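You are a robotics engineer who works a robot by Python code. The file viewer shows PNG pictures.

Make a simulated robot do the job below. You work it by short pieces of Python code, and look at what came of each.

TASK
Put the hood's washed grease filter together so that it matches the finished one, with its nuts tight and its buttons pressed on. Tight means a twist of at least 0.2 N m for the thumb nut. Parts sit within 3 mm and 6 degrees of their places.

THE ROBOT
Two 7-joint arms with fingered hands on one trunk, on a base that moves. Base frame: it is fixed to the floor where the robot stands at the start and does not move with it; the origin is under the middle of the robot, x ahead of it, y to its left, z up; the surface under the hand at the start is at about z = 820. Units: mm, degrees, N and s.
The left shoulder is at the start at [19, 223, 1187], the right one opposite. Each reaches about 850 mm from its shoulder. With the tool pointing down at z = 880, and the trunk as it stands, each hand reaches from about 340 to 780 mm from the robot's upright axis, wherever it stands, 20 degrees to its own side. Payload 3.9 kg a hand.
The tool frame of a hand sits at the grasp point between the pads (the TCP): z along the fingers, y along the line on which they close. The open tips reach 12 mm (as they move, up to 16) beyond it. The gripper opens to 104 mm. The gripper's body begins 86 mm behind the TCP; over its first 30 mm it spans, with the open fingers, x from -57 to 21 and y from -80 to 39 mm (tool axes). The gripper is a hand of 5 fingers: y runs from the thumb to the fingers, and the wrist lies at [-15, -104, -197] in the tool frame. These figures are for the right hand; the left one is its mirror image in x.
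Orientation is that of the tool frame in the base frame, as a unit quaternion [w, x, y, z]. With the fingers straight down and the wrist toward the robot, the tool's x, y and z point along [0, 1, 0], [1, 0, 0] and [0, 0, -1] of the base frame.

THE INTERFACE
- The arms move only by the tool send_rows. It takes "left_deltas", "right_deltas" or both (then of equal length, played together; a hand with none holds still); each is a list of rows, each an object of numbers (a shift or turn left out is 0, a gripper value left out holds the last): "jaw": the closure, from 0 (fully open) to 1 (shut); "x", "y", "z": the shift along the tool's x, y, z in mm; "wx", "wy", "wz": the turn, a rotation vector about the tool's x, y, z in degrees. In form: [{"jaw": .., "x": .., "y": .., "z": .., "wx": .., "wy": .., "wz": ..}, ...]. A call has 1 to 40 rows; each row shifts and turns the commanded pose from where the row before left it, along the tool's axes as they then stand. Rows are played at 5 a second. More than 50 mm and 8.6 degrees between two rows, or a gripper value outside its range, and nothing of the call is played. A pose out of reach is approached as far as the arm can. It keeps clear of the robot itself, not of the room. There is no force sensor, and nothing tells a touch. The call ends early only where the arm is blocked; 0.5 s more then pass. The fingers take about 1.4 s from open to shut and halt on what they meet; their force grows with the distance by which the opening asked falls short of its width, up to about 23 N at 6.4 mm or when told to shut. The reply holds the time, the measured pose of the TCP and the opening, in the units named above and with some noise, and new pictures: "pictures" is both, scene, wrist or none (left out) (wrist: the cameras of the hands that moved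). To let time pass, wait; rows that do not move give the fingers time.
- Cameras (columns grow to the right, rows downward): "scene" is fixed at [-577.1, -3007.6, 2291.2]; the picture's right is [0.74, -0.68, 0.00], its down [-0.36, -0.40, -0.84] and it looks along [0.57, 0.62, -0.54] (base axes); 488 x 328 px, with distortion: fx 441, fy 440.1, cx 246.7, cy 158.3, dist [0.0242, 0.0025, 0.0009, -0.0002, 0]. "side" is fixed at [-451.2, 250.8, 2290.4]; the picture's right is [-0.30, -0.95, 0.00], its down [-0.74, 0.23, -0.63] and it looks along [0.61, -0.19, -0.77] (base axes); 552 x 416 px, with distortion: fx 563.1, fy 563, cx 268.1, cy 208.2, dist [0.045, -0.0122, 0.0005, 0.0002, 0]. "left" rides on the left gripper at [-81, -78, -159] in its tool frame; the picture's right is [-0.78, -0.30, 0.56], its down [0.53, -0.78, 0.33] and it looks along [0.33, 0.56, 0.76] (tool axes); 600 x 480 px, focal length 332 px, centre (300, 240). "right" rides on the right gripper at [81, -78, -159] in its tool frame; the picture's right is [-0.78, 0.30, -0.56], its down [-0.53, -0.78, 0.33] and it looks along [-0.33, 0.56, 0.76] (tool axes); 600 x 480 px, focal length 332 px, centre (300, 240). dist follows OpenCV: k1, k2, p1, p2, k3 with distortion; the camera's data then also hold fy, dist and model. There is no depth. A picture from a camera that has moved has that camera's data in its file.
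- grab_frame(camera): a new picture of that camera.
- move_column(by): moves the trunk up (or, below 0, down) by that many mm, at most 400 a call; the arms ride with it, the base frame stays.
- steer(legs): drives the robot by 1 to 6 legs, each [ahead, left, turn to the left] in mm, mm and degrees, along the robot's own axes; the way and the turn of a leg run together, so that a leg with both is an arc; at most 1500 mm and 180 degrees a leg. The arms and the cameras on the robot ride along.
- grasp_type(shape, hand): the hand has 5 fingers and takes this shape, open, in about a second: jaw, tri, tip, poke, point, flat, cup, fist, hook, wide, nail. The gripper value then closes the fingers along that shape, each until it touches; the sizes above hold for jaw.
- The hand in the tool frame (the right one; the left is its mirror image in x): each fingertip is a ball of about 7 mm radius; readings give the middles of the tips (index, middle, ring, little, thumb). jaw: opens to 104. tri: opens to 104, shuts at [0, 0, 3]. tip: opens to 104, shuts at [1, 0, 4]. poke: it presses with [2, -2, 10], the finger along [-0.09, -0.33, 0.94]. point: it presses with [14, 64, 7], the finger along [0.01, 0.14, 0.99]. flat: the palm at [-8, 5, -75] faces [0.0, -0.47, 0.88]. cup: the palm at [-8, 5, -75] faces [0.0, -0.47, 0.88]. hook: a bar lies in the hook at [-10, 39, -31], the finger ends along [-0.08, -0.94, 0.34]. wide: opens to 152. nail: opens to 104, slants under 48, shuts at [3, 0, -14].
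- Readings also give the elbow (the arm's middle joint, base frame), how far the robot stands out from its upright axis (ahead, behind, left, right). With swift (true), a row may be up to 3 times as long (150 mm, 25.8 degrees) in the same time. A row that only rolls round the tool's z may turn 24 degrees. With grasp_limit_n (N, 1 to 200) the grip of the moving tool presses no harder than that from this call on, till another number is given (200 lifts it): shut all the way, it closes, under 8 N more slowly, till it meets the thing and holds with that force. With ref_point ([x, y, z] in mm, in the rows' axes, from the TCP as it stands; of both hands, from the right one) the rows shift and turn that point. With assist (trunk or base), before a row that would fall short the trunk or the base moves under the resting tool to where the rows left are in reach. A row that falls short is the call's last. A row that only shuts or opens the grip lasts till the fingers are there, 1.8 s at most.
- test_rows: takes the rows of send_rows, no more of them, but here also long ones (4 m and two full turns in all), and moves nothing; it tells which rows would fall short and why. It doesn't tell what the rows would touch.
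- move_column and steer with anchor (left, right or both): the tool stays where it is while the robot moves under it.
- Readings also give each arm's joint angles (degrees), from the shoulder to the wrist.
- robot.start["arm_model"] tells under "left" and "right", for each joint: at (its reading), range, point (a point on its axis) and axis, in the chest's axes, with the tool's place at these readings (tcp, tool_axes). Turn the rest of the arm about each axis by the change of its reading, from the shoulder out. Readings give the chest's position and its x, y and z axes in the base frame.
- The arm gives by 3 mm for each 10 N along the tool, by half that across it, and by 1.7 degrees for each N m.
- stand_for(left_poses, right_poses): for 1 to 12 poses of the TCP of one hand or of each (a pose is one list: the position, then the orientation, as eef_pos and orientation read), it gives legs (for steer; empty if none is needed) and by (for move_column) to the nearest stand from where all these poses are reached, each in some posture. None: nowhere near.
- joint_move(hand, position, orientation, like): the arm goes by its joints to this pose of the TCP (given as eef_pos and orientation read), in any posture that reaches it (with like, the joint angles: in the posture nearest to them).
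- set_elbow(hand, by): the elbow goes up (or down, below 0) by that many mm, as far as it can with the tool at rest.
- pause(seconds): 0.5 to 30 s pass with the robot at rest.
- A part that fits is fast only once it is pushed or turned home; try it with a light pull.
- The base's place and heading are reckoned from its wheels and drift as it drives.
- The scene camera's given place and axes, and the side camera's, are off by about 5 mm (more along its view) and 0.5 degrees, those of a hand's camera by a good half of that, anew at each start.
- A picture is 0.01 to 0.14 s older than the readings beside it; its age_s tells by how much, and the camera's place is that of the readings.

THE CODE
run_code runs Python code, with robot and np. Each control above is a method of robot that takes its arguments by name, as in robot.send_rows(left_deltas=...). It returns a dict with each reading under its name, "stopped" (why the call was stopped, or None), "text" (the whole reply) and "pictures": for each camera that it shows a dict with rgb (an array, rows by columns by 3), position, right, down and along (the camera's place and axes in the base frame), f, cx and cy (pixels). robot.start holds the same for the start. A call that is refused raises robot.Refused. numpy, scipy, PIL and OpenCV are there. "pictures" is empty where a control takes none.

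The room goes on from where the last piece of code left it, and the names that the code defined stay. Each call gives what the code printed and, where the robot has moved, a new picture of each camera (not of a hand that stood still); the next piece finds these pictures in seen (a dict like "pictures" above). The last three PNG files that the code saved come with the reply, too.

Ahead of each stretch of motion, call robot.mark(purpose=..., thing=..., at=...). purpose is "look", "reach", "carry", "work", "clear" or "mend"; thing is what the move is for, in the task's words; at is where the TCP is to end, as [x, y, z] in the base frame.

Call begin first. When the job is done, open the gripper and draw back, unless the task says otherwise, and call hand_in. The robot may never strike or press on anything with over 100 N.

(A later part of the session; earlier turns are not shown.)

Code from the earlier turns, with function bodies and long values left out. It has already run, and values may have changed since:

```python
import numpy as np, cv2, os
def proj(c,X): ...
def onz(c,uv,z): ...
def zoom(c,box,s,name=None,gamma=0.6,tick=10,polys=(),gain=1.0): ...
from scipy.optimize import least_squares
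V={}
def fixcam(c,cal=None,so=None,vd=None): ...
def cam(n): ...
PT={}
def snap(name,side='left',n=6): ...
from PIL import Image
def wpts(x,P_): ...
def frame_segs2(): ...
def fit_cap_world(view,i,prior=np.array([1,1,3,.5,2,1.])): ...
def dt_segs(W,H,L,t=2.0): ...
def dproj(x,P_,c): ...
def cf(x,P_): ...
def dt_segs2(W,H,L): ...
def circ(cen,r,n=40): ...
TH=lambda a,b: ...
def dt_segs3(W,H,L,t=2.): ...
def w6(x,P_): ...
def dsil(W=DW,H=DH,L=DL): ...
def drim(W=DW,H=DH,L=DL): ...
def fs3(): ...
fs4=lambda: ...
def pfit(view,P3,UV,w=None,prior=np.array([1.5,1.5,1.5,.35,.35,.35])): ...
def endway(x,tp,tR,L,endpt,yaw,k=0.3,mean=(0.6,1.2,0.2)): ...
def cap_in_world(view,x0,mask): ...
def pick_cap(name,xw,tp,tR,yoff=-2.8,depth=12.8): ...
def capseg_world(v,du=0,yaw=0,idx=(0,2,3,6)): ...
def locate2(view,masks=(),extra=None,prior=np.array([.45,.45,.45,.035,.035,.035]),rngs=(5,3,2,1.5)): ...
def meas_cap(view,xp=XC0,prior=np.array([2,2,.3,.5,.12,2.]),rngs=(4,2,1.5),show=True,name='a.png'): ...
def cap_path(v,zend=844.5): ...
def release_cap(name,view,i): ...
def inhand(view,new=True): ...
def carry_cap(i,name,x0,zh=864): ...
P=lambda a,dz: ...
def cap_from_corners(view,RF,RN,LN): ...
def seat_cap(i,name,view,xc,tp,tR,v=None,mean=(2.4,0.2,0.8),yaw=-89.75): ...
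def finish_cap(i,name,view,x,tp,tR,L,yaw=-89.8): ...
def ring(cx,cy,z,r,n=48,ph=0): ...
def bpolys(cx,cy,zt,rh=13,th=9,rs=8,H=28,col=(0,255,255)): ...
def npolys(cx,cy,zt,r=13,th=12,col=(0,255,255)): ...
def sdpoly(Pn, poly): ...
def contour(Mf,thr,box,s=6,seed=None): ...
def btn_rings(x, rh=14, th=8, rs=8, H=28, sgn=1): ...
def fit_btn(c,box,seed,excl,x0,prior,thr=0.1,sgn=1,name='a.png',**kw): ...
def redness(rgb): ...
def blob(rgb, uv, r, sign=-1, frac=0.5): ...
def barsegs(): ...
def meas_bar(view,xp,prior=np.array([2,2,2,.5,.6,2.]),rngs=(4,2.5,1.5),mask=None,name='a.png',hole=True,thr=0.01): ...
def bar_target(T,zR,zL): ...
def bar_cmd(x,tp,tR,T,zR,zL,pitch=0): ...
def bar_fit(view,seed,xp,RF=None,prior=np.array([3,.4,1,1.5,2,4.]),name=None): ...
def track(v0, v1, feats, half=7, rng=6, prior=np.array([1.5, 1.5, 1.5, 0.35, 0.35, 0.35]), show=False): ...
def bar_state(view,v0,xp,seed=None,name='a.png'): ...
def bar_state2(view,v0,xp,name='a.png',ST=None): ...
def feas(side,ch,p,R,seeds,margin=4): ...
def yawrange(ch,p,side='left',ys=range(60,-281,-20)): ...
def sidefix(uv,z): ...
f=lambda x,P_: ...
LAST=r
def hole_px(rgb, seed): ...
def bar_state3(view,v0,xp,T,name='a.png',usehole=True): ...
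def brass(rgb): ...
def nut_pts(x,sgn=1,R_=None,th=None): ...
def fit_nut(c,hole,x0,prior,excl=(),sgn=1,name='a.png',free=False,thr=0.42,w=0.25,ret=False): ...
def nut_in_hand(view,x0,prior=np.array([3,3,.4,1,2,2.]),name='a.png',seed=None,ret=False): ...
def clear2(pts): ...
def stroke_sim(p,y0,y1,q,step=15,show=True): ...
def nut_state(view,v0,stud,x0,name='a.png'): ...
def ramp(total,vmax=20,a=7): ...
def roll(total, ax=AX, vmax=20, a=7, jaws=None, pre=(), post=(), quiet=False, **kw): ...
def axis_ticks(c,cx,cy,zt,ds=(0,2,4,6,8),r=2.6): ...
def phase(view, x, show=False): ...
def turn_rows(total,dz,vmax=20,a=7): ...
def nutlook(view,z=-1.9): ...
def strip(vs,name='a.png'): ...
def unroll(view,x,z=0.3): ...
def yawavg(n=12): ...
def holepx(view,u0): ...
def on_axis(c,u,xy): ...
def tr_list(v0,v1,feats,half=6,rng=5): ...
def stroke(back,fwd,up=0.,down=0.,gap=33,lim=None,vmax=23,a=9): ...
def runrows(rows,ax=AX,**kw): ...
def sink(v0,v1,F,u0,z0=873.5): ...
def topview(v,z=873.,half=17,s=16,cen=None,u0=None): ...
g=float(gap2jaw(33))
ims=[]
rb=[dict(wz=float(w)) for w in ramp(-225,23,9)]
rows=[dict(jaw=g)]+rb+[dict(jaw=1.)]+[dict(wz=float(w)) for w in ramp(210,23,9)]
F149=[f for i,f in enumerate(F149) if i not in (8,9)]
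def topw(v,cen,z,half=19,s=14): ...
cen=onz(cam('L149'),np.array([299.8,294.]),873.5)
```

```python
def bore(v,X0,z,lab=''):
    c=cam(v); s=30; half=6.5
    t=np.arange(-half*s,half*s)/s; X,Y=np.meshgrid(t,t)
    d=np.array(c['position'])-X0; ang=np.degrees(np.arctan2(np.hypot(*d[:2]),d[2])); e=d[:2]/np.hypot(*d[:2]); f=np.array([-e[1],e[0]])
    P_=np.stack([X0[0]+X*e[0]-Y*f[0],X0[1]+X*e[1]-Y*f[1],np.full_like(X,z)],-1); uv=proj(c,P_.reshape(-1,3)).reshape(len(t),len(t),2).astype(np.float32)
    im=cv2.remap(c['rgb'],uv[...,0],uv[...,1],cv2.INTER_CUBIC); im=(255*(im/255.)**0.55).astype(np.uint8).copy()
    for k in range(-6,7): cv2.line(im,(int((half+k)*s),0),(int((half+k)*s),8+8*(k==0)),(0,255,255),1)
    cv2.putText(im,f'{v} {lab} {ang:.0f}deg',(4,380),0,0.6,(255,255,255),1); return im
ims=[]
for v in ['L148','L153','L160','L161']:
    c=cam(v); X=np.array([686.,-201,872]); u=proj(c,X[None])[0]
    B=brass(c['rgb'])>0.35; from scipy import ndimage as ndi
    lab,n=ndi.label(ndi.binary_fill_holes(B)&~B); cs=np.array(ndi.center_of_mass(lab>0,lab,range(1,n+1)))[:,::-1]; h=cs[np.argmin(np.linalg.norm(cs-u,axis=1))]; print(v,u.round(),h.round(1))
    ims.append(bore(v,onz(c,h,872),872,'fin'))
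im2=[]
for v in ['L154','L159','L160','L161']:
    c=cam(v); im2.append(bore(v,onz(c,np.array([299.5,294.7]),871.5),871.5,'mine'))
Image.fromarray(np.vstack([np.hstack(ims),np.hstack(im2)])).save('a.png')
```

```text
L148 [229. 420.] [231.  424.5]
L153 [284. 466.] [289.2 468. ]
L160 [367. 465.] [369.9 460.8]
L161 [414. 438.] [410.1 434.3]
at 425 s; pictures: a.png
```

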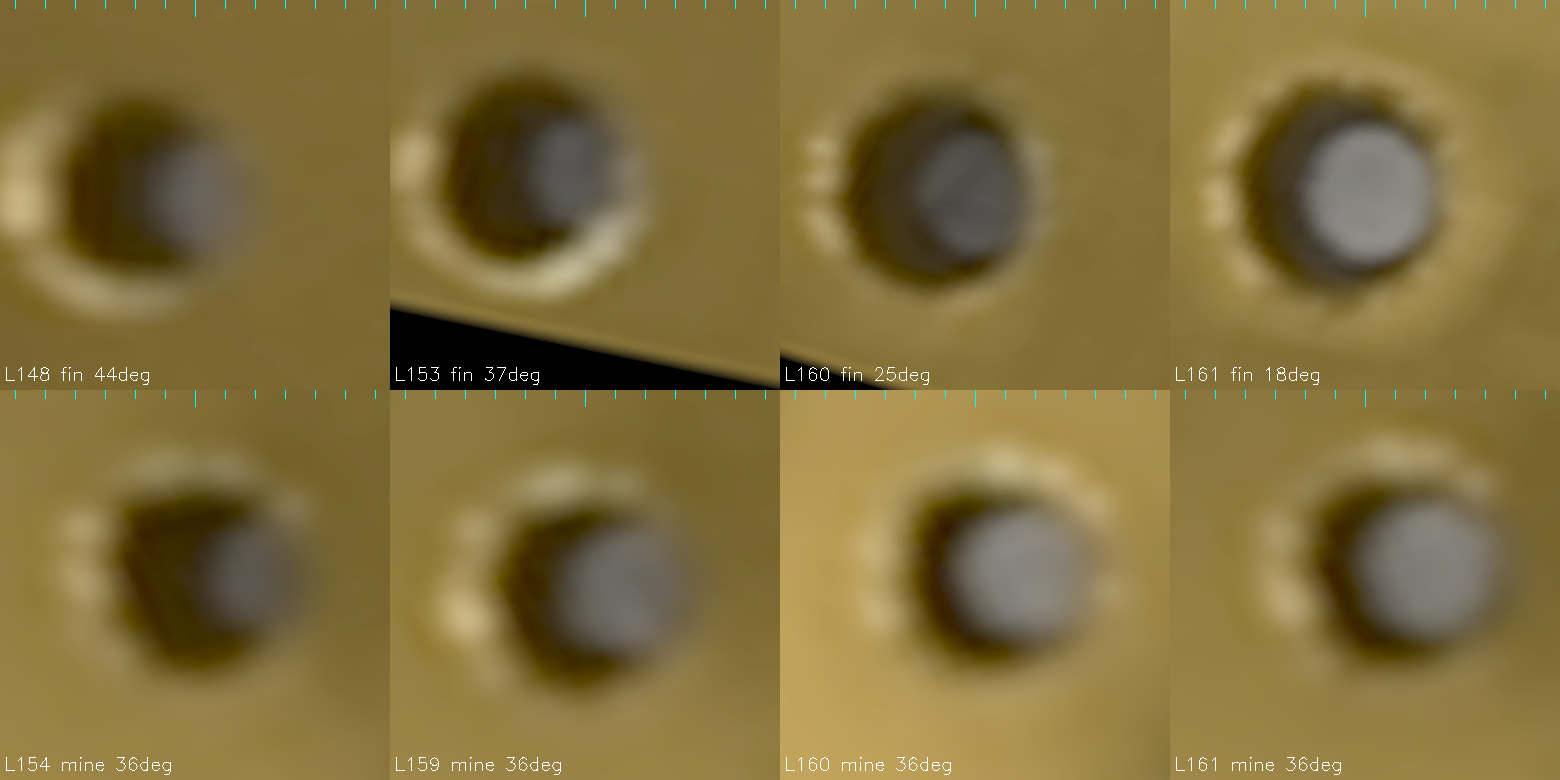

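```python
def crops(views,X,h=45,s=5):
    out=[]
    for v in views:
        u=proj(cam(v),np.array([X],float))[0]; x0=int(np.clip(u[0]-h,0,600-2*h)); y0=int(np.clip(u[1]-h,0,480-2*h))
        im=zoom(cam(v),(x0,y0,x0+2*h,y0+2*h),s,None,gamma=0.55,tick=10).copy(); cv2.putText(im,v,(30,2*h*s-8),0,0.6,(255,255,0),1); out.append(im)
    return out
vs=['L146','L138','L152','L142','L148','L153','L161','L155']
a=crops(vs,[686,-195,858]); Image.fromarray(np.vstack([np.hstack(a[:4]),np.hstack(a[4:])])).save('a.png')
vs=['L150','L138','L152','L142','L148','L153','L161','L155']
a=crops(vs,[597,-182,856]); Image.fromarray(np.vstack([np.hstack(a[:4]),np.hstack(a[4:])])).save('b.png')
```

```text
at 425 s; pictures: a.png, b.png
```

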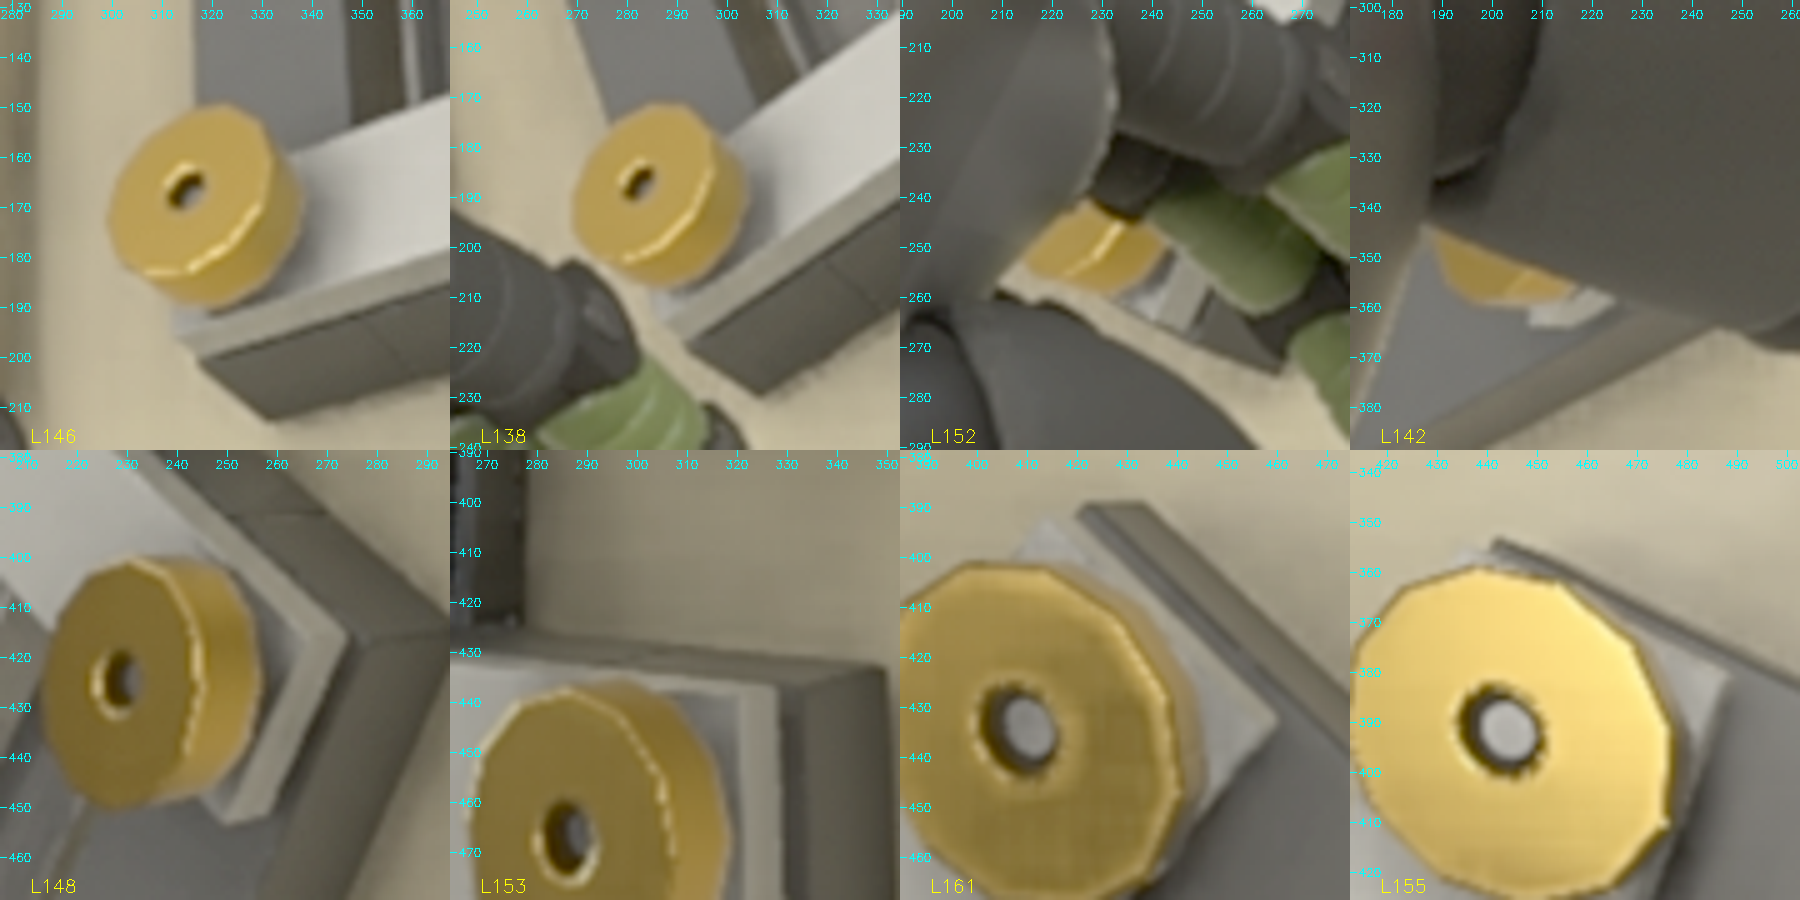

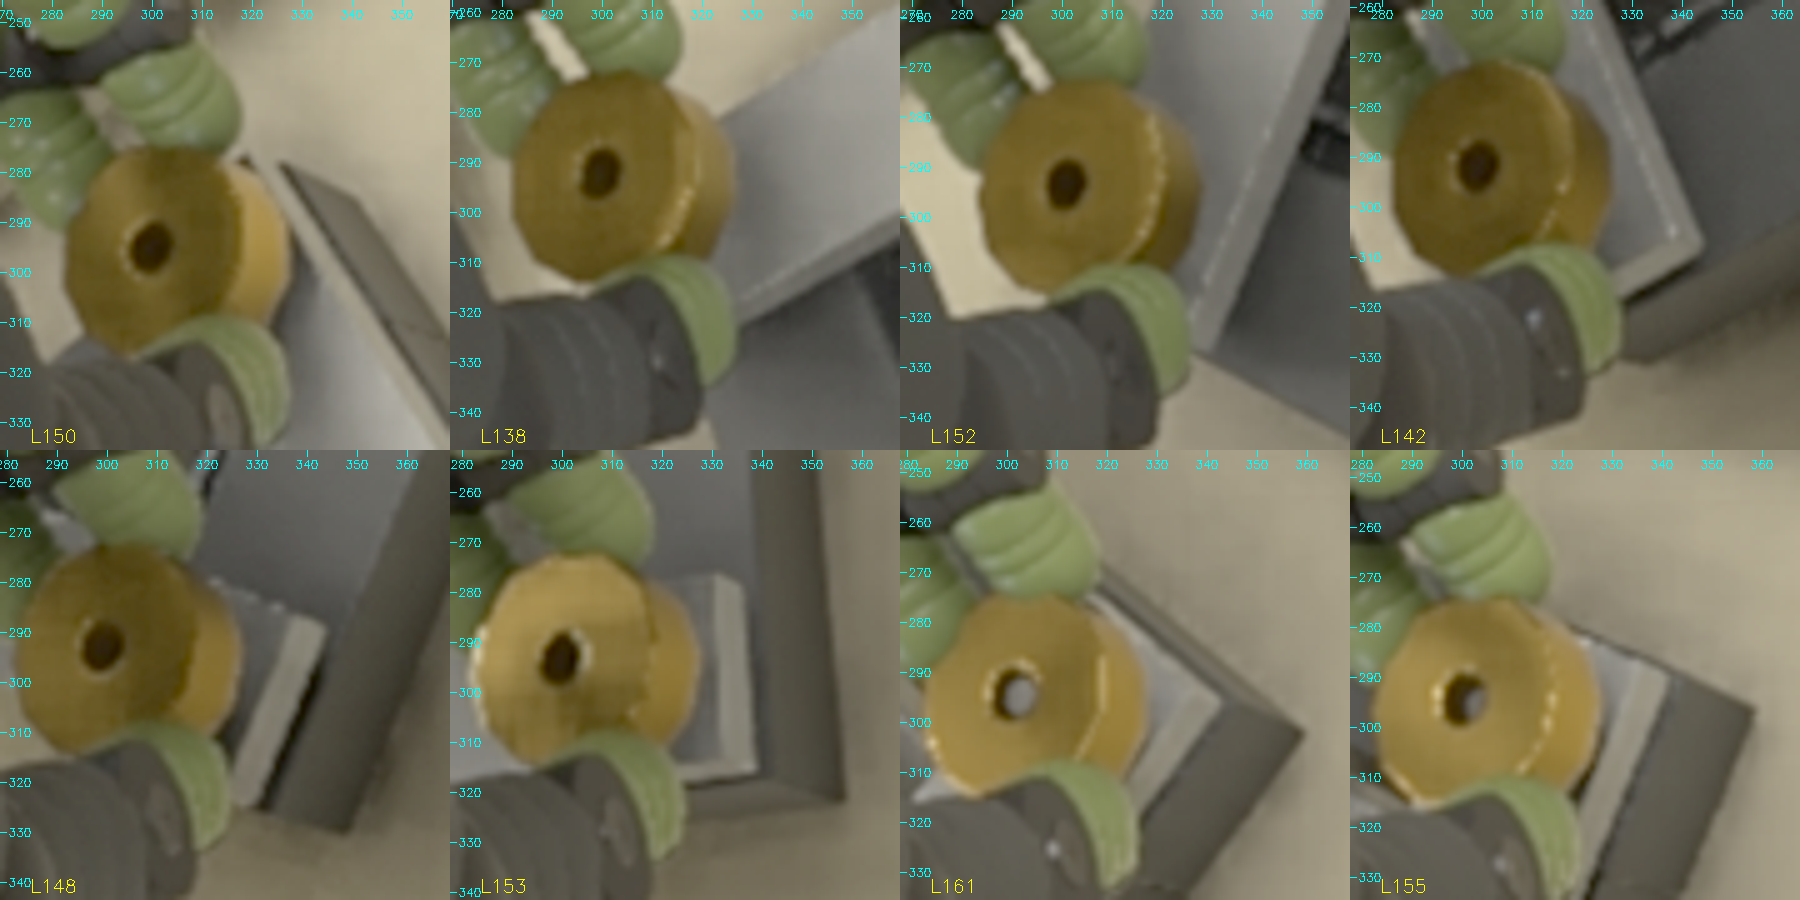

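```python
OB={'fB':{'L146':(332,212.5),'L138':(306.5,230),'L152':(266.5,275.5),'L153':(349.7,433),'L161':(433.5,389)},
'fT':{'L146':(317.5,201),'L138':(292,219),'L148':(277.5,416.5),'L153':(331,435.5),'L161':(422.5,389.5),'L155':(442,353)},
'fbT':{'L146':(311.8,195.3),'L138':(286.5,213.5),'L148':(266,414.3),'L153':(320.5,436.5),'L161':(413.5,391.5)},
'fbB':{'L146':(316.5,199.5),'L138':(290.5,218),'L148':(274.3,415.5),'L153':(328.3,437),'L161':(420,391),'L152':(246.5,266.5)},
'fh':{'L146':(314.5,166.1),'L138':(281.8,186.8),'L148':(228.3,425.3),'L153':(286.2,467),'L161':(408,434.5),'L155':(442.5,391.5)},
'mB':{'L150':(341,285),'L148':(348,330.3),'L153':(357,322),'L161':(359.5,302),'L155':(358.7,296.5)},
'mT':{'L150':(326,277.5),'L148':(330,326),'L153':(340,319),'L161':(345,297),'L155':(343,290)},
'mbB':{'L148':(330.5,325),'L153':(339,316),'L161':(342.7,295.8),'L155':(340.7,290)},
'mbT':{'L153':(332,314),'L161':(336,293.3),'L155':(334,287.5),'L148':(324.5,323.5)},
'mbT2':{'L142':(339.5,305.5),'L148':(338.3,286.5),'L153':(330.5,276.3)},
'mbB2':{'L142':(344.3,307.3),'L148':(344,289),'L153':(336,278.3),'L152':(328.5,326.7)}}
HO={'L142':((299.3,291.8),90),'L146':((301.2,292.8),210),'L148':((299.3,292.7),360),'L150':((300.1,295),435),'L152':((300.9,293.5),720),'L153':((299.8,293.6),840),'L155':((300.2,294.3),900)}
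vs=sorted({v for o in OB.values() for v in o}); ks=list(OB)
X0=np.array([onz(fixcam(V[list(OB[k])[0]]),np.array(list(OB[k].values())[0],float),850) for k in ks])
pr=np.array([.8,.8,.8,.2,.2,.2])
def fB(x):
    vd=x[:6*len(vs)].reshape(-1,6); P_=x[6*len(vs):-3].reshape(-1,3); h=x[-3:]; cs={v:fixcam(V[v],vd=vd[i]) for i,v in enumerate(vs)}
    r=[(proj(cs[v],P_[i][None])[0]-u)/0.5 for i,k in enumerate(ks) for v,u in OB[k].items()]
    r+=[(proj(cs[v],(h-[0,0,(a-900)/360])[None])[0]-u)/0.5 for v,(u,a) in HO.items()]
    return np.r_[np.concatenate(r),(vd/pr).ravel()]
s=least_squares(fB,np.r_[np.zeros(6*len(vs)),X0.ravel(),595,-187,873],loss='soft_l1'); C=np.linalg.inv(s.jac.T@s.jac); sd=np.sqrt(np.diag(C))[6*len(vs):].reshape(-1,3)
for k,P_,e in zip(ks+['my nut at 900deg'],s.x[6*len(vs):].reshape(-1,3),sd): print(k,P_.round(1),e.round(1))
print(np.abs(s.fun).max())
```

```text
fB [ 673.5 -185.2  825.9] [0.7 0.6 1.1]
fT [ 673.3 -185.2  848.8] [0.7 0.6 1. ]
fbT [ 672.5 -186.9  858.9] [0.7 0.6 0.9]
fbB [ 673.2 -186.   851.4] [0.7 0.6 0.9]
fh [ 684.4 -198.5  874.4] [0.7 0.6 0.9]
mB [ 607.6 -173.8  826.7] [0.6 0.6 1.1]
mT [ 608.3 -174.7  850.1] [0.6 0.6 1. ]
mbB [ 607.2 -174.9  850.6] [0.7 0.6 1.1]
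mbT [ 607.2 -175.2  859. ] [0.7 0.6 1.1]
mbT2 [ 583.4 -175.1  858.4] [0.6 0.7 1.1]
mbB2 [ 583.3 -174.7  852.2] [0.6 0.6 1. ]
my nut at 900deg [ 596.2 -187.3  875. ] [0.6 0.6 0.8]
3.180632131356333
at 425 s; pictures: none, as the robot has not moved
```

```python
FN=[np.array(p_,float) for p_ in [(684.4,-198.5,868),(878.5,-204,868),(676,-489,868),(870,-495,868)]]+[np.array([*PT[k][:2],838.]) for k in ('n2','n3','n4')]
cand=[]
for v in V:
    if V[v].get('hand') not in ('left','right'): continue
    try: c=cam(v)
    except Exception as e: continue
    for i,X in enumerate(FN):
        d=np.array(c['position'])-X
        if np.dot(-d,c['along'])<50: continue
        u=proj(c,X[None])[0]
        if not(20<u[0]<580 and 20<u[1]<460): continue
        if brass(c['rgb'][int(u[1])-2:int(u[1])+3,int(u[0])-2:int(u[0])+3]).mean()<0.4: continue
        el=np.degrees(np.arcsin(d[2]/np.linalg.norm(d))); sc=332/np.dot(-d,c['along'])
        cand.append((round(el),round(sc,2),v,i,u.round()))
cand.sort(key=lambda t:t[0]); 
for c_ in cand[:30]: print(c_)
ims=[]
for el,sc,v,i,u in cand[:12]:
    h=int(22*sc)+2; im=zoom(cam(v),(int(u[0])-h,int(u[1])-h,int(u[0])+h,int(u[1])+h),8,None,gamma=0.6,tick=10); im=cv2.resize(im,(380,380)); cv2.putText(im,f'{v} #{i} el{el}',(30,370),0,0.6,(255,255,0),1); ims.append(im)
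Image.fromarray(np.vstack([np.hstack(ims[k:k+4]) for k in (0,4,8)])).save('a.png')
```

```text
(13, np.float64(0.72), 'L13', 3, array([ 37., 242.]))
(14, np.float64(0.77), 'L17', 3, array([ 27., 278.]))
(14, np.float64(0.63), 'L110', 1, array([160.,  71.]))
(15, np.float64(0.73), 'L43', 3, array([ 35., 260.]))
(15, np.float64(0.64), 'L48', 1, array([146.,  50.]))
(15, np.float64(0.66), 'L56', 1, array([132.,  36.]))
(15, np.float64(0.62), 'L104', 1, array([173.,  79.]))
(15, np.float64(0.62), 'L105', 1, array([175.,  75.]))
(15, np.float64(0.62), 'L106', 1, array([173.,  78.]))
(15, np.float64(0.62), 'L107', 1, array([171.,  77.]))
(15, np.float64(0.63), 'L108', 1, array([166.,  75.]))
(15, np.float64(0.63), 'L109', 1, array([164.,  74.]))
(16, np.float64(0.69), 'L12', 3, array([ 57., 244.]))
(16, np.float64(0.67), 'L57', 1, array([131.,  29.]))
(16, np.float64(0.68), 'L87', 3, array([179.,  29.]))
(16, np.float64(0.63), 'L100', 1, array([152.,  88.]))
(16, np.float64(0.61), 'L101', 1, array([168.,  90.]))
(16, np.float64(0.61), 'L102', 1, array([168.,  90.]))
(16, np.float64(0.61), 'L103', 1, array([175.,  81.]))
(17, np.float64(0.68), 'L11', 3, array([ 68., 224.]))
(17, np.float64(0.71), 'L44', 3, array([ 50., 264.]))
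(17, np.float64(0.64), 'L55', 1, array([137.,  51.]))
(17, np.float64(0.68), 'L86', 3, array([178.,  28.]))
(17, np.float64(0.69), 'L88', 3, array([177.,  27.]))
(17, np.float64(0.64), 'L99', 1, array([160.,  90.]))
(17, np.float64(0.59), 'L107', 4, array([139., 171.]))
(17, np.float64(0.59), 'L107', 6, array([151., 151.]))
(17, np.float64(0.59), 'L108', 4, array([132., 169.]))
(17, np.float64(0.6), 'L108', 6, array([144., 150.]))
(17, np.float64(0.6), 'L109', 4, array([128., 168.]))
at 425 s; pictures: a.png
```

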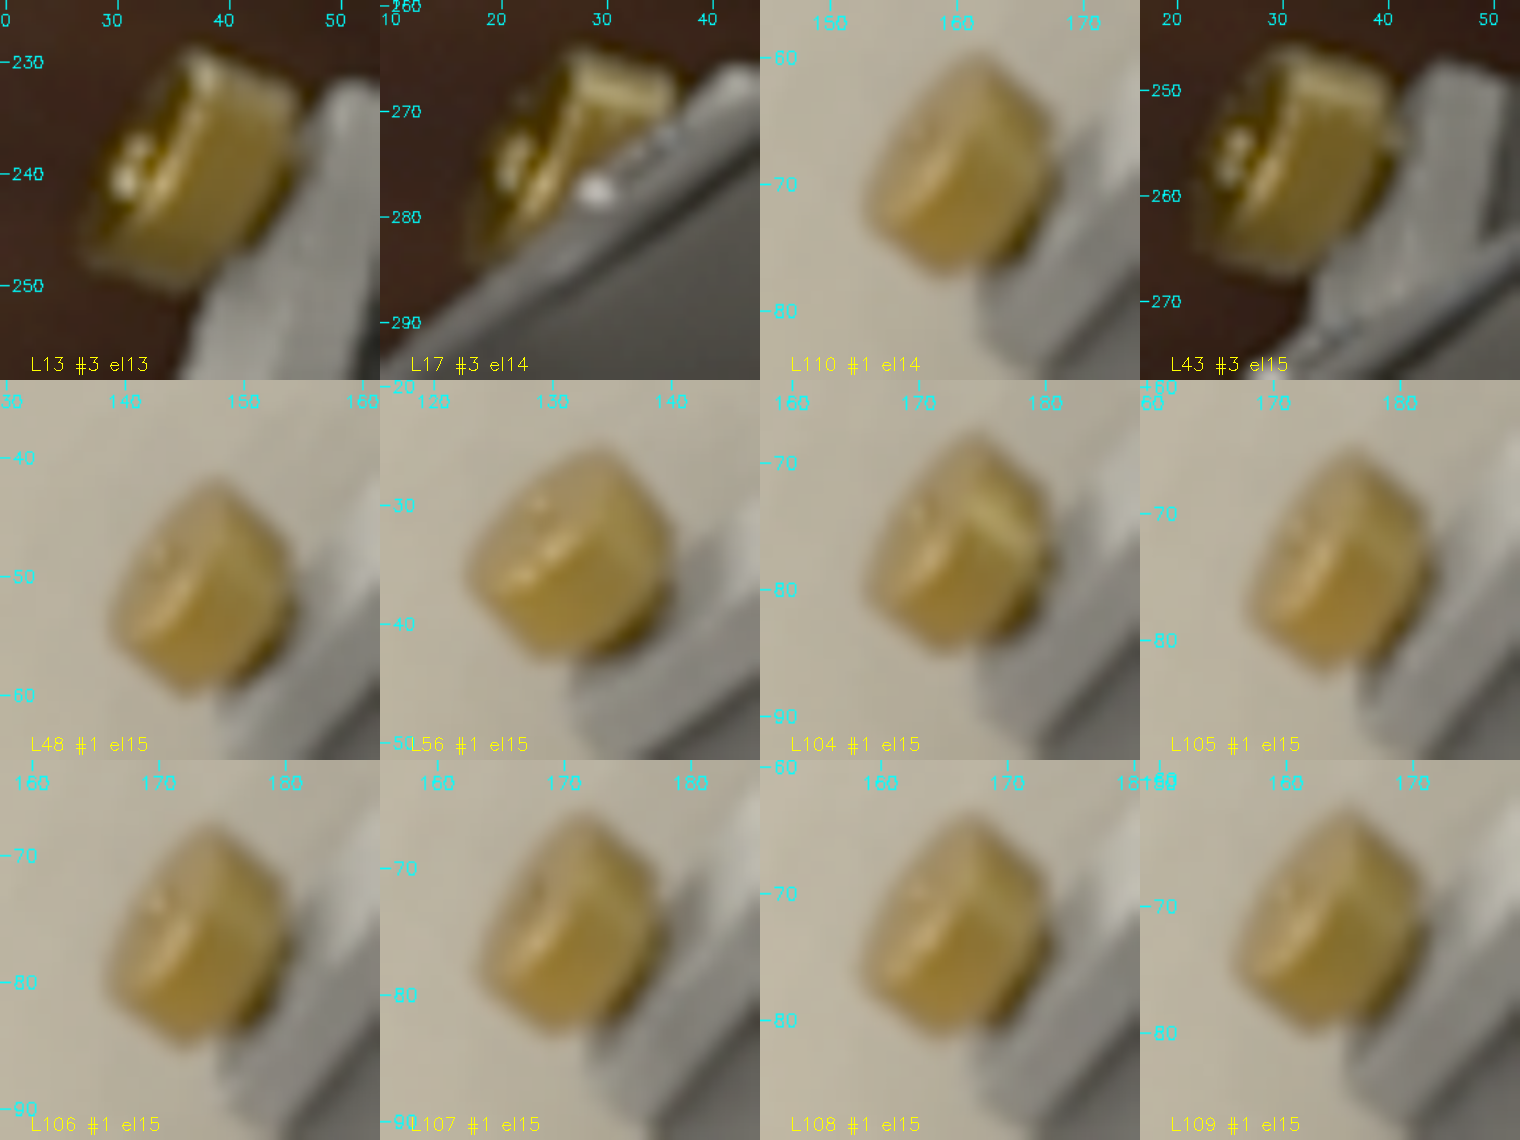

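```python
robot.mark(purpose='work',thing='thumb nut on the far left stud',at=[595,-187,870])
runrows([dict(jaw=1.),dict(),dict(),dict(wz=7.5),dict(wz=7.5)],grasp_limit_n=4); snap('L162',n=12)
Image.fromarray(np.hstack([topview(v,z=872.5,cen=onz(cam(v),np.array([299.5,294.7]),872.5)) for v in ['L155','L161','L162']])).save('a.png')
print(LAST['text'])
```

```text
t 426.1 stop None | cmd [ 595.3 -187.1  869.9] [140.   0.   0.] | cam-tcp [ 597.4 -187.3  870.1] [ 1.3978e+02 -2.0000e-02 -1.0000e-02] | read [596.0, -186.7, 870.0] gap 20.1
   q [85.2, 41.0, -101.3, 59.6, 101.1, -110.3, -168.1] elbow [469.3, -48.0, 1149.4] chest z 1185.7 tips [[-7.8, 16.2, 4.4], [8.8, 16.6, 4.4], [25.3, -5.3, -64.5], [36.8, -6.1, -69.1], [-1.9, -18.7, 2.7]]
   !! left joints allow a turn about the tool's z of [0.0, -330.0]
t: 426.1
left_eef_pos: [596.0, -186.7, 870.0]
left_orientation: [-0.001, -0.42, 0.907, 0.001]
left_finger_gap: 20.1
left_shape: tri
left_fingertips: [[-7.8, 16.2, 4.4], [8.8, 16.6, 4.4], [25.3, -5.3, -64.5], [36.8, -6.1, -69.1], [-1.9, -18.7, 2.7]]
left_joint angles: [85.2, 41.0, -101.3, 59.6, 101.1, -110.3, -168.1]
left_elbow: [469.3, -48.0, 1149.4]
right_eef_pos: [330.2, -737.7, 1077.7]
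right_orientation: [-0.001, 0.88, 0.474, 0.0]
right_finger_gap: 103.7
right_shape: jaw
right_fingertips: [[5.0, 57.6, 3.2], [-11.5, 58.8, 4.2], [-27.8, 58.2, -0.1], [-43.2, 57.3, -18.5], [0.2, -59.0, 2.3]]
right_joint angles: [75.2, 44.2, -49.8, 102.7, -125.0, 94.7, -136.4]
right_elbow: [-21.3, -759.2, 1128.3]
left joints allow a turn about the tool's z of: [0.0, -330.0]
trunk travel left (down, up): [-302.0, 89.0]
robot x, y, heading: [3.3, -247.6, -33.2]
stands out: [621.0, 367.0, 491.0, 521.0]
chest position: [-10.5, -239.9, 1185.7]
chest axes: [[0.8355, -0.5484, -0.0332], [0.5488, 0.836, 0.0004], [0.0276, -0.0185, 0.9994]]
at 426 s; pictures: scene, left, side, a.png
```

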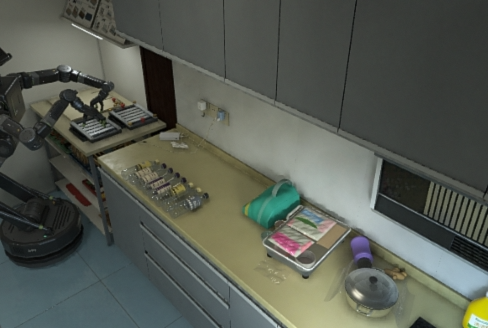

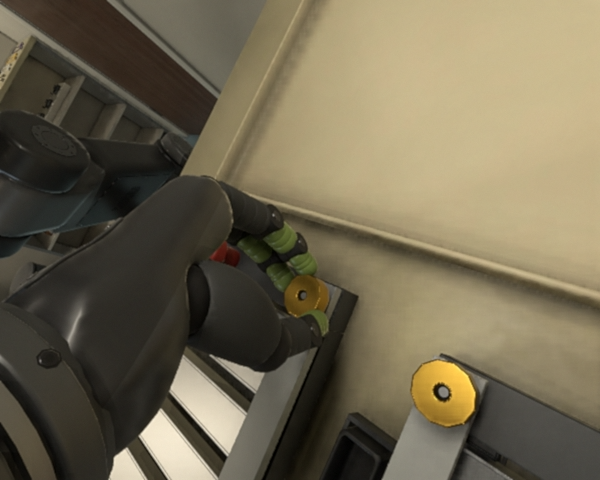

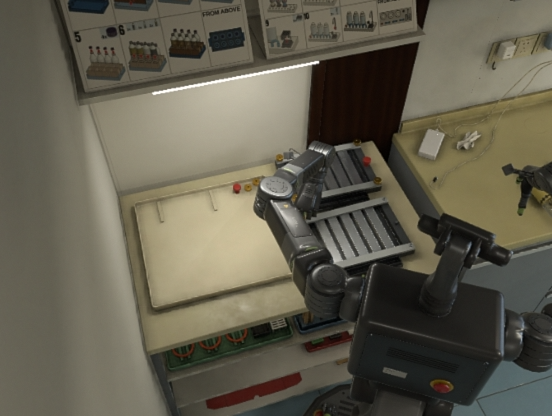

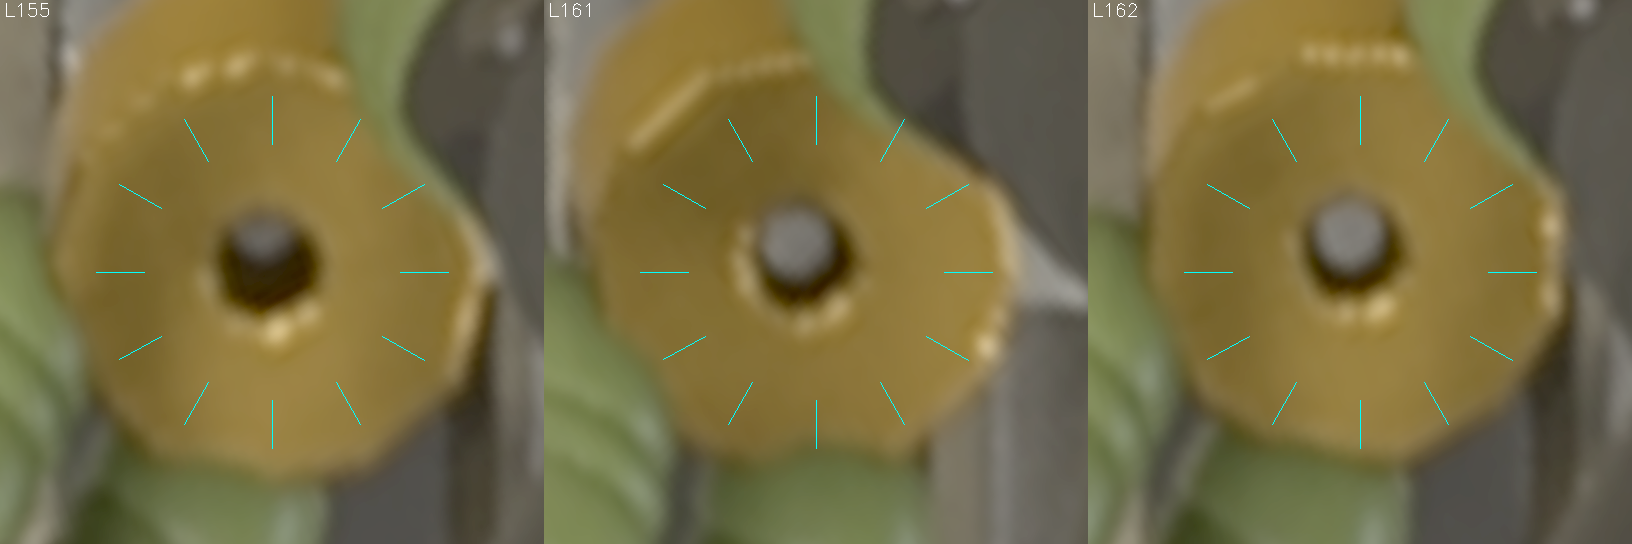

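```python
robot.mark(purpose='work',thing='thumb nut on the far left stud',at=[595,-187,870.5])
rb=[dict(wz=float(w)) for w in ramp(-300,23,9)]; rb[0]['z']=-0.7
rows=[dict(jaw=g)]+rb+[dict(jaw=1.)]+[dict(wz=float(w)) for w in ramp(270,23,9)]
runrows(rows,grasp_limit_n=14); snap('L163',n=12)
runrows([dict(wz=7.5),dict(wz=7.5)]); snap('L164',n=12)
track('L149','L164',F149,half=6,rng=6)
cen=onz(cam('L149'),np.array([299.8,294.]),873.5)
Image.fromarray(np.vstack([np.hstack([topw(v,cen,873.5) for v in vs]) for vs in (['L154','L159','L161'],['L160','L163','L164'])])).save('a.png')
```

```text
t 435.4 stop None | cmd [ 595.5 -186.4  870.6] [170.   0.   0.] | cam-tcp [ 598.3 -186.3  871.2] [169.72   0.18   0.19] | read [595.4, -186.9, 870.0] gap 19.4
   q [85.5, 43.2, -103.1, 53.2, 116.5, -104.8, -147.9] elbow [466.2, -34.4, 1150.2] chest z 1185.6 tips [[-7.8, 16.2, 4.4], [8.8, 16.6, 4.4], [25.5, -4.0, -66.2], [37.8, -5.0, -70.7], [-1.7, -17.3, 2.3]]
   !! left joints allow a turn about the tool's z of [30.0, -130.0]
t 436.1 stop None | cmd [ 595.5 -186.8  870.6] [155.   0.   0.] | cam-tcp [ 598.2 -187.4  872. ] [154.8    0.39   0.33] | read [595.5, -187.1, 870.2] gap 18.4
   q [86.2, 41.6, -103.9, 55.5, 110.1, -107.2, -158.6] elbow [470.6, -45.7, 1154.5] chest z 1185.6 tips [[-7.8, 16.2, 4.4], [8.8, 16.6, 4.4], [25.5, -4.0, -66.2], [37.8, -5.0, -70.7], [-0.9, -17.6, 3.0]]
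   !! left joints allow a turn about the tool's z of [20.0, -140.0]
tracked 9 of 9 rms 0.36 max 1.1 tool [ 597.24 -187.92  872.57] [1.5491e+02 5.0000e-01 3.0000e-02] cmd-true [-1.8  1.2 -2. ]
at 436 s; pictures: scene, left, side, a.png
```

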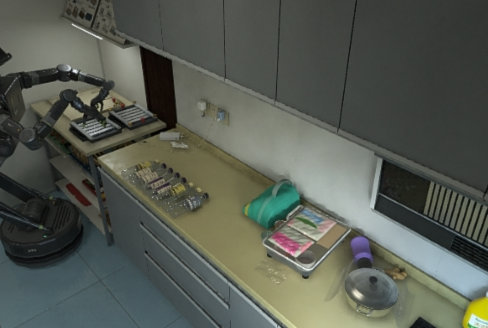

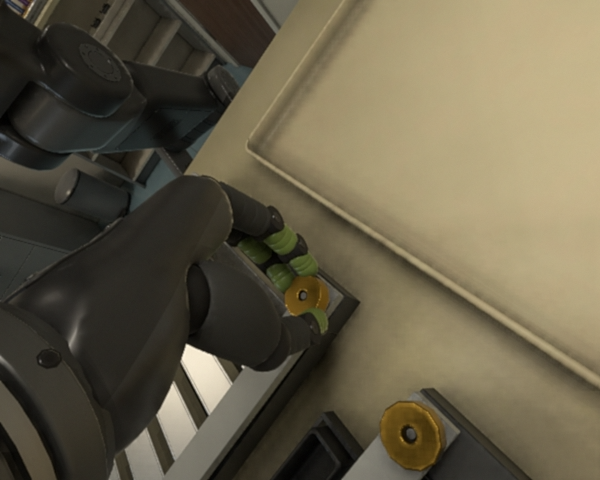

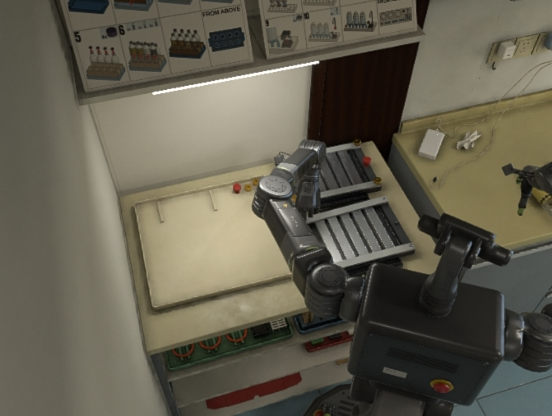

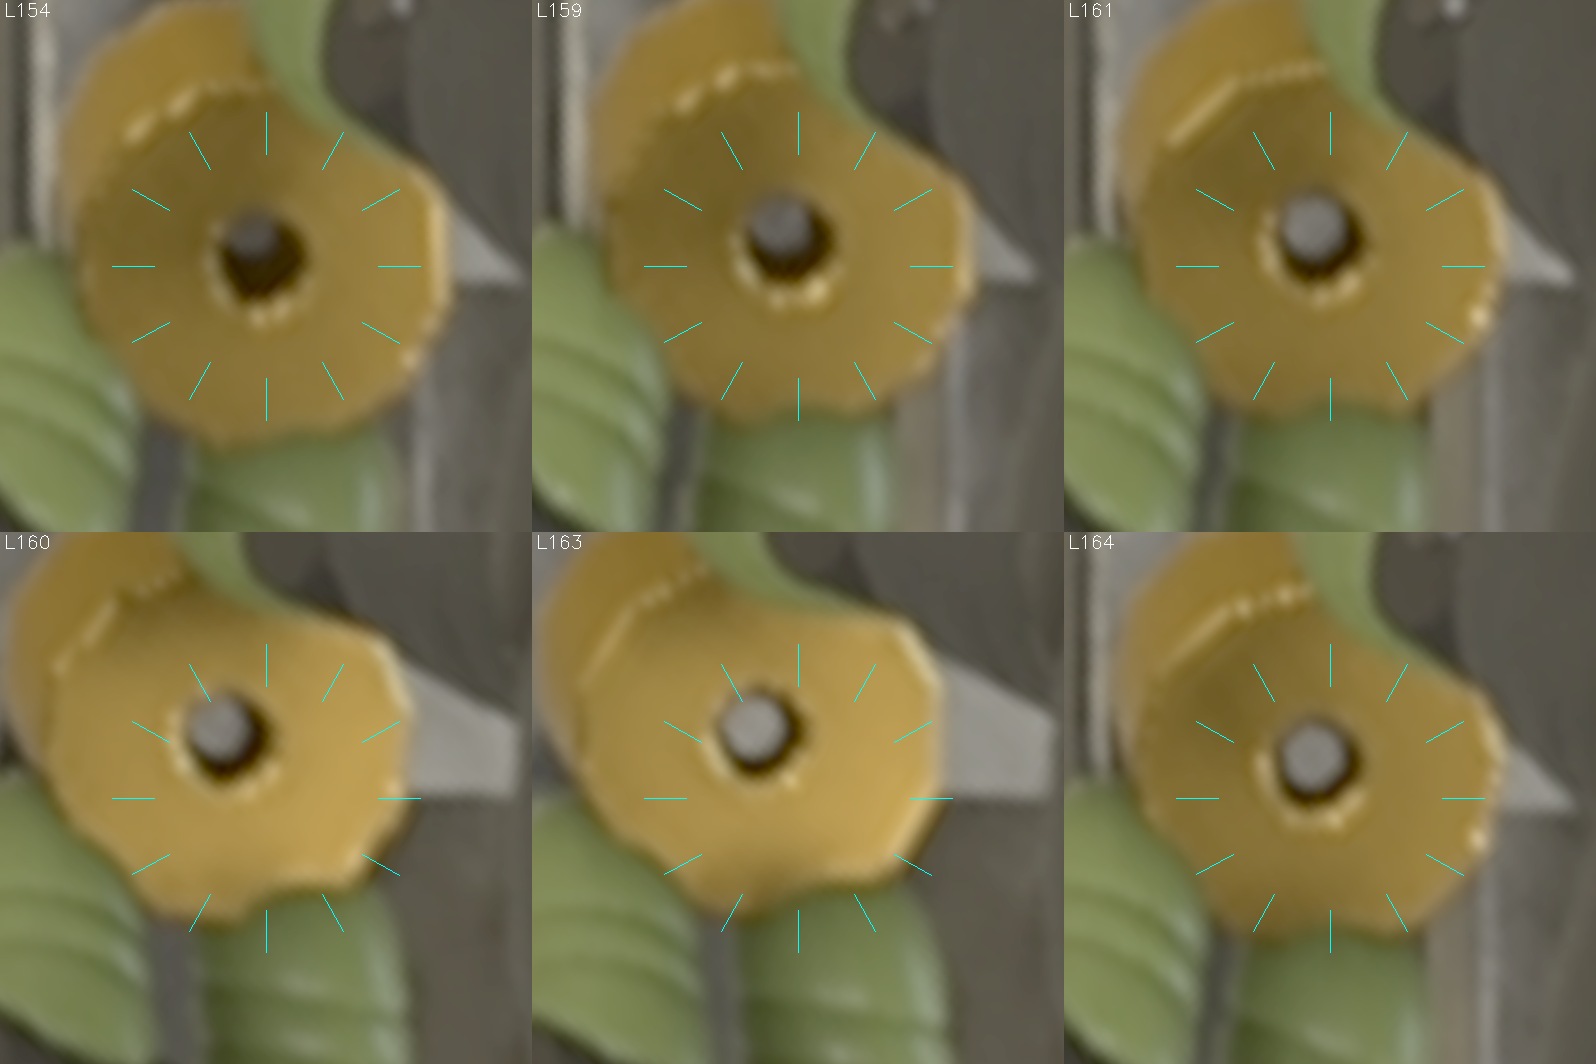

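```python
robot.mark(purpose='work',thing='thumb nut on the far left stud',at=[595,-187,870])
rb=[dict(wz=float(w)) for w in ramp(-285,23,9)]; rb[-1]['z']=0.6
rows=[dict(jaw=g)]+rb+[dict(jaw=1.)]+[dict(wz=float(w)) for w in ramp(270,23,9)]
runrows(rows,grasp_limit_n=14); snap('L165',n=12)
runrows([dict(wz=7.5),dict(wz=7.5)]); snap('L166',n=12)
track('L149','L166',F149,half=6,rng=6)
Image.fromarray(np.vstack([np.hstack([topw(v,cen,873.5) for v in vs]) for vs in (['L159','L161','L164'],['L163','L165','L166'])])).save('a.png')
```

```text
t 445.2 stop None | cmd [ 595.5 -186.4  870. ] [170.   0.   0.] | cam-tcp [ 596.1 -192.3  878. ] [170.04   0.37   0.73] | read [594.9, -192.4, 878.9] gap 13.0
   q [85.7, 43.6, -101.5, 53.9, 116.3, -105.4, -147.0] elbow [467.4, -31.5, 1154.9] chest z 1185.6 tips [[-7.6, 14.0, 4.2], [9.3, 8.7, 1.9], [25.6, -5.0, -62.5], [36.5, -6.7, -68.8], [-1.0, -10.8, 1.7]]
   !! left joints allow a turn about the tool's z of [30.0, -130.0]
t 446.2 stop None | cmd [ 595.5 -186.8  870. ] [155.   0.   0.] | cam-tcp [ 594.5 -191.3  878.9] [1.5511e+02 2.0000e-02 5.6000e-01] | read [593.3, -192.2, 879.5] gap 13.5
   q [86.7, 41.1, -104.2, 54.9, 111.2, -107.8, -158.4] elbow [472.6, -48.4, 1156.9] chest z 1187.2 tips [[-8.4, 15.1, 2.8], [10.0, 5.9, 0.1], [25.2, -4.8, -65.1], [37.5, -4.9, -69.7], [-3.0, -9.0, 0.9]]
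   !! left joints allow a turn about the tool's z of [20.0, -140.0]
tracked 9 of 9 rms 0.61 max 1.5 tool [ 593.76 -193.71  878.11] [155.04  -0.17   1.03] cmd-true [ 1.7  6.9 -8.1]
at 446 s; pictures: scene, left, side, a.png
```

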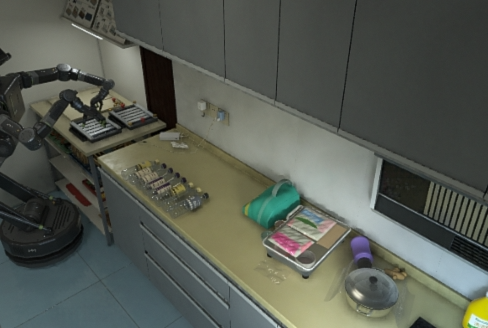

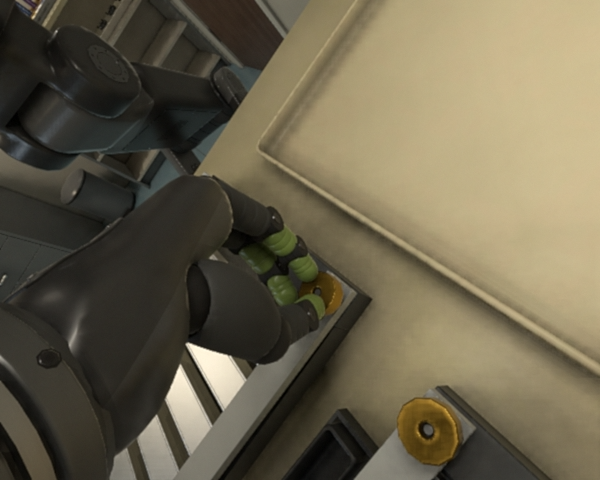

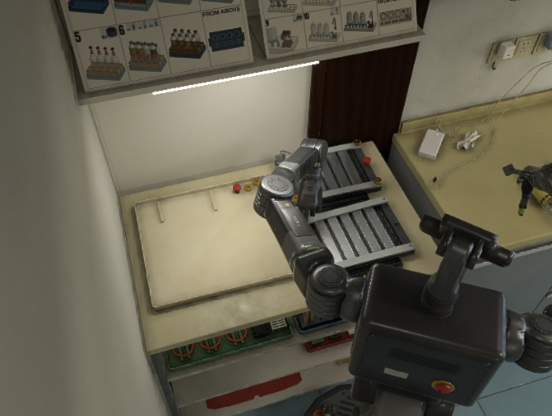

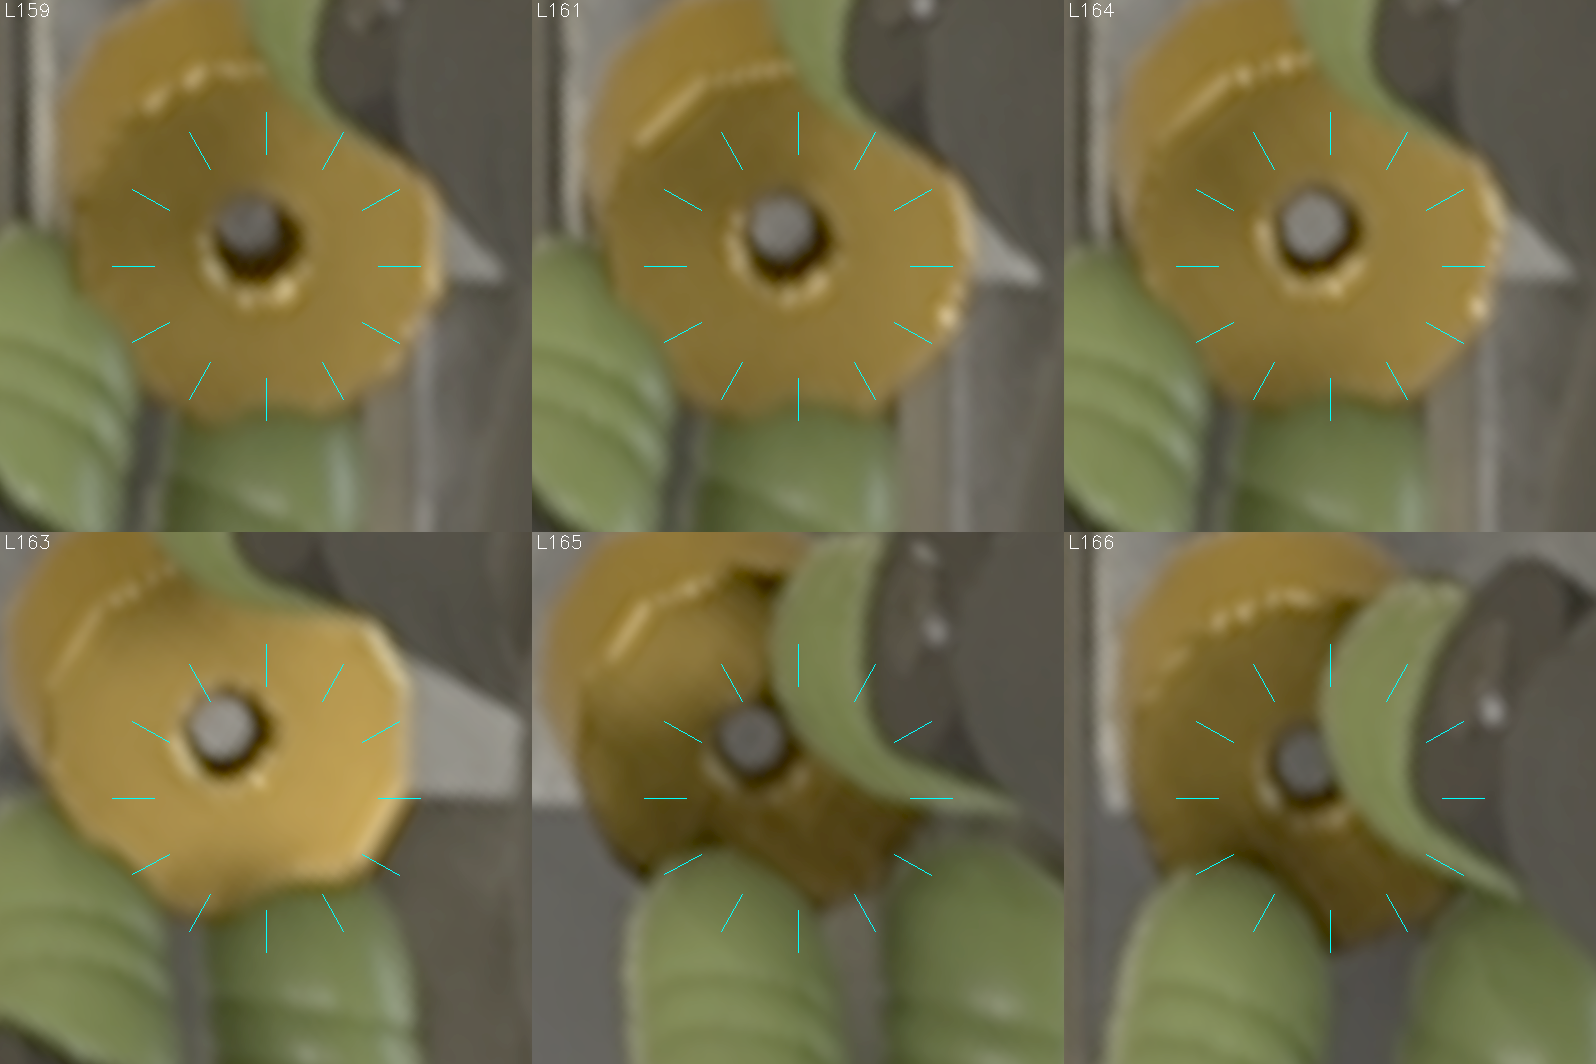

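```python
robot.mark(purpose='mend',thing='thumb nut on the far left stud',at=[595.5,-187,881])
runrows([dict(z=-5.),dict(z=-5.),dict(z=-1.,jaw=g),dict(jaw=g)]); snap('L167',n=12)
track('L149','L167',F149,half=6,rng=8)
Image.fromarray(np.hstack([topw(v,cen,873.5) for v in ['L164','L166','L167']])).save('a.png')
zoom(cam('L167'),(250,240,390,360),7,'b.png',gamma=0.6,tick=10);
```

```text
t 447.4 stop None | cmd [ 595.5 -186.8  881. ] [155.   0.   0.] | cam-tcp [ 598.2 -186.2  881.3] [ 1.5512e+02  3.8000e-01 -1.2000e-01] | read [597.5, -186.7, 882.6] gap 29.5
   q [87.3, 41.9, -104.0, 56.2, 110.4, -108.2, -157.6] elbow [470.0, -43.0, 1161.3] chest z 1187.2 tips [[-9.2, 22.7, 3.9], [9.0, 23.3, 4.7], [25.0, -6.8, -56.1], [37.0, -8.5, -63.1], [0.5, -23.6, 2.6]]
   !! left joints allow a turn about the tool's z of [20.0, -310.0]
tracked 9 of 9 rms 0.52 max 1.0 tool [ 597.74 -188.05  881.55] [154.96   0.16   0.25] cmd-true [-2.3  1.3 -0.6]
at 447 s; pictures: scene, left, side, a.png, b.png
```

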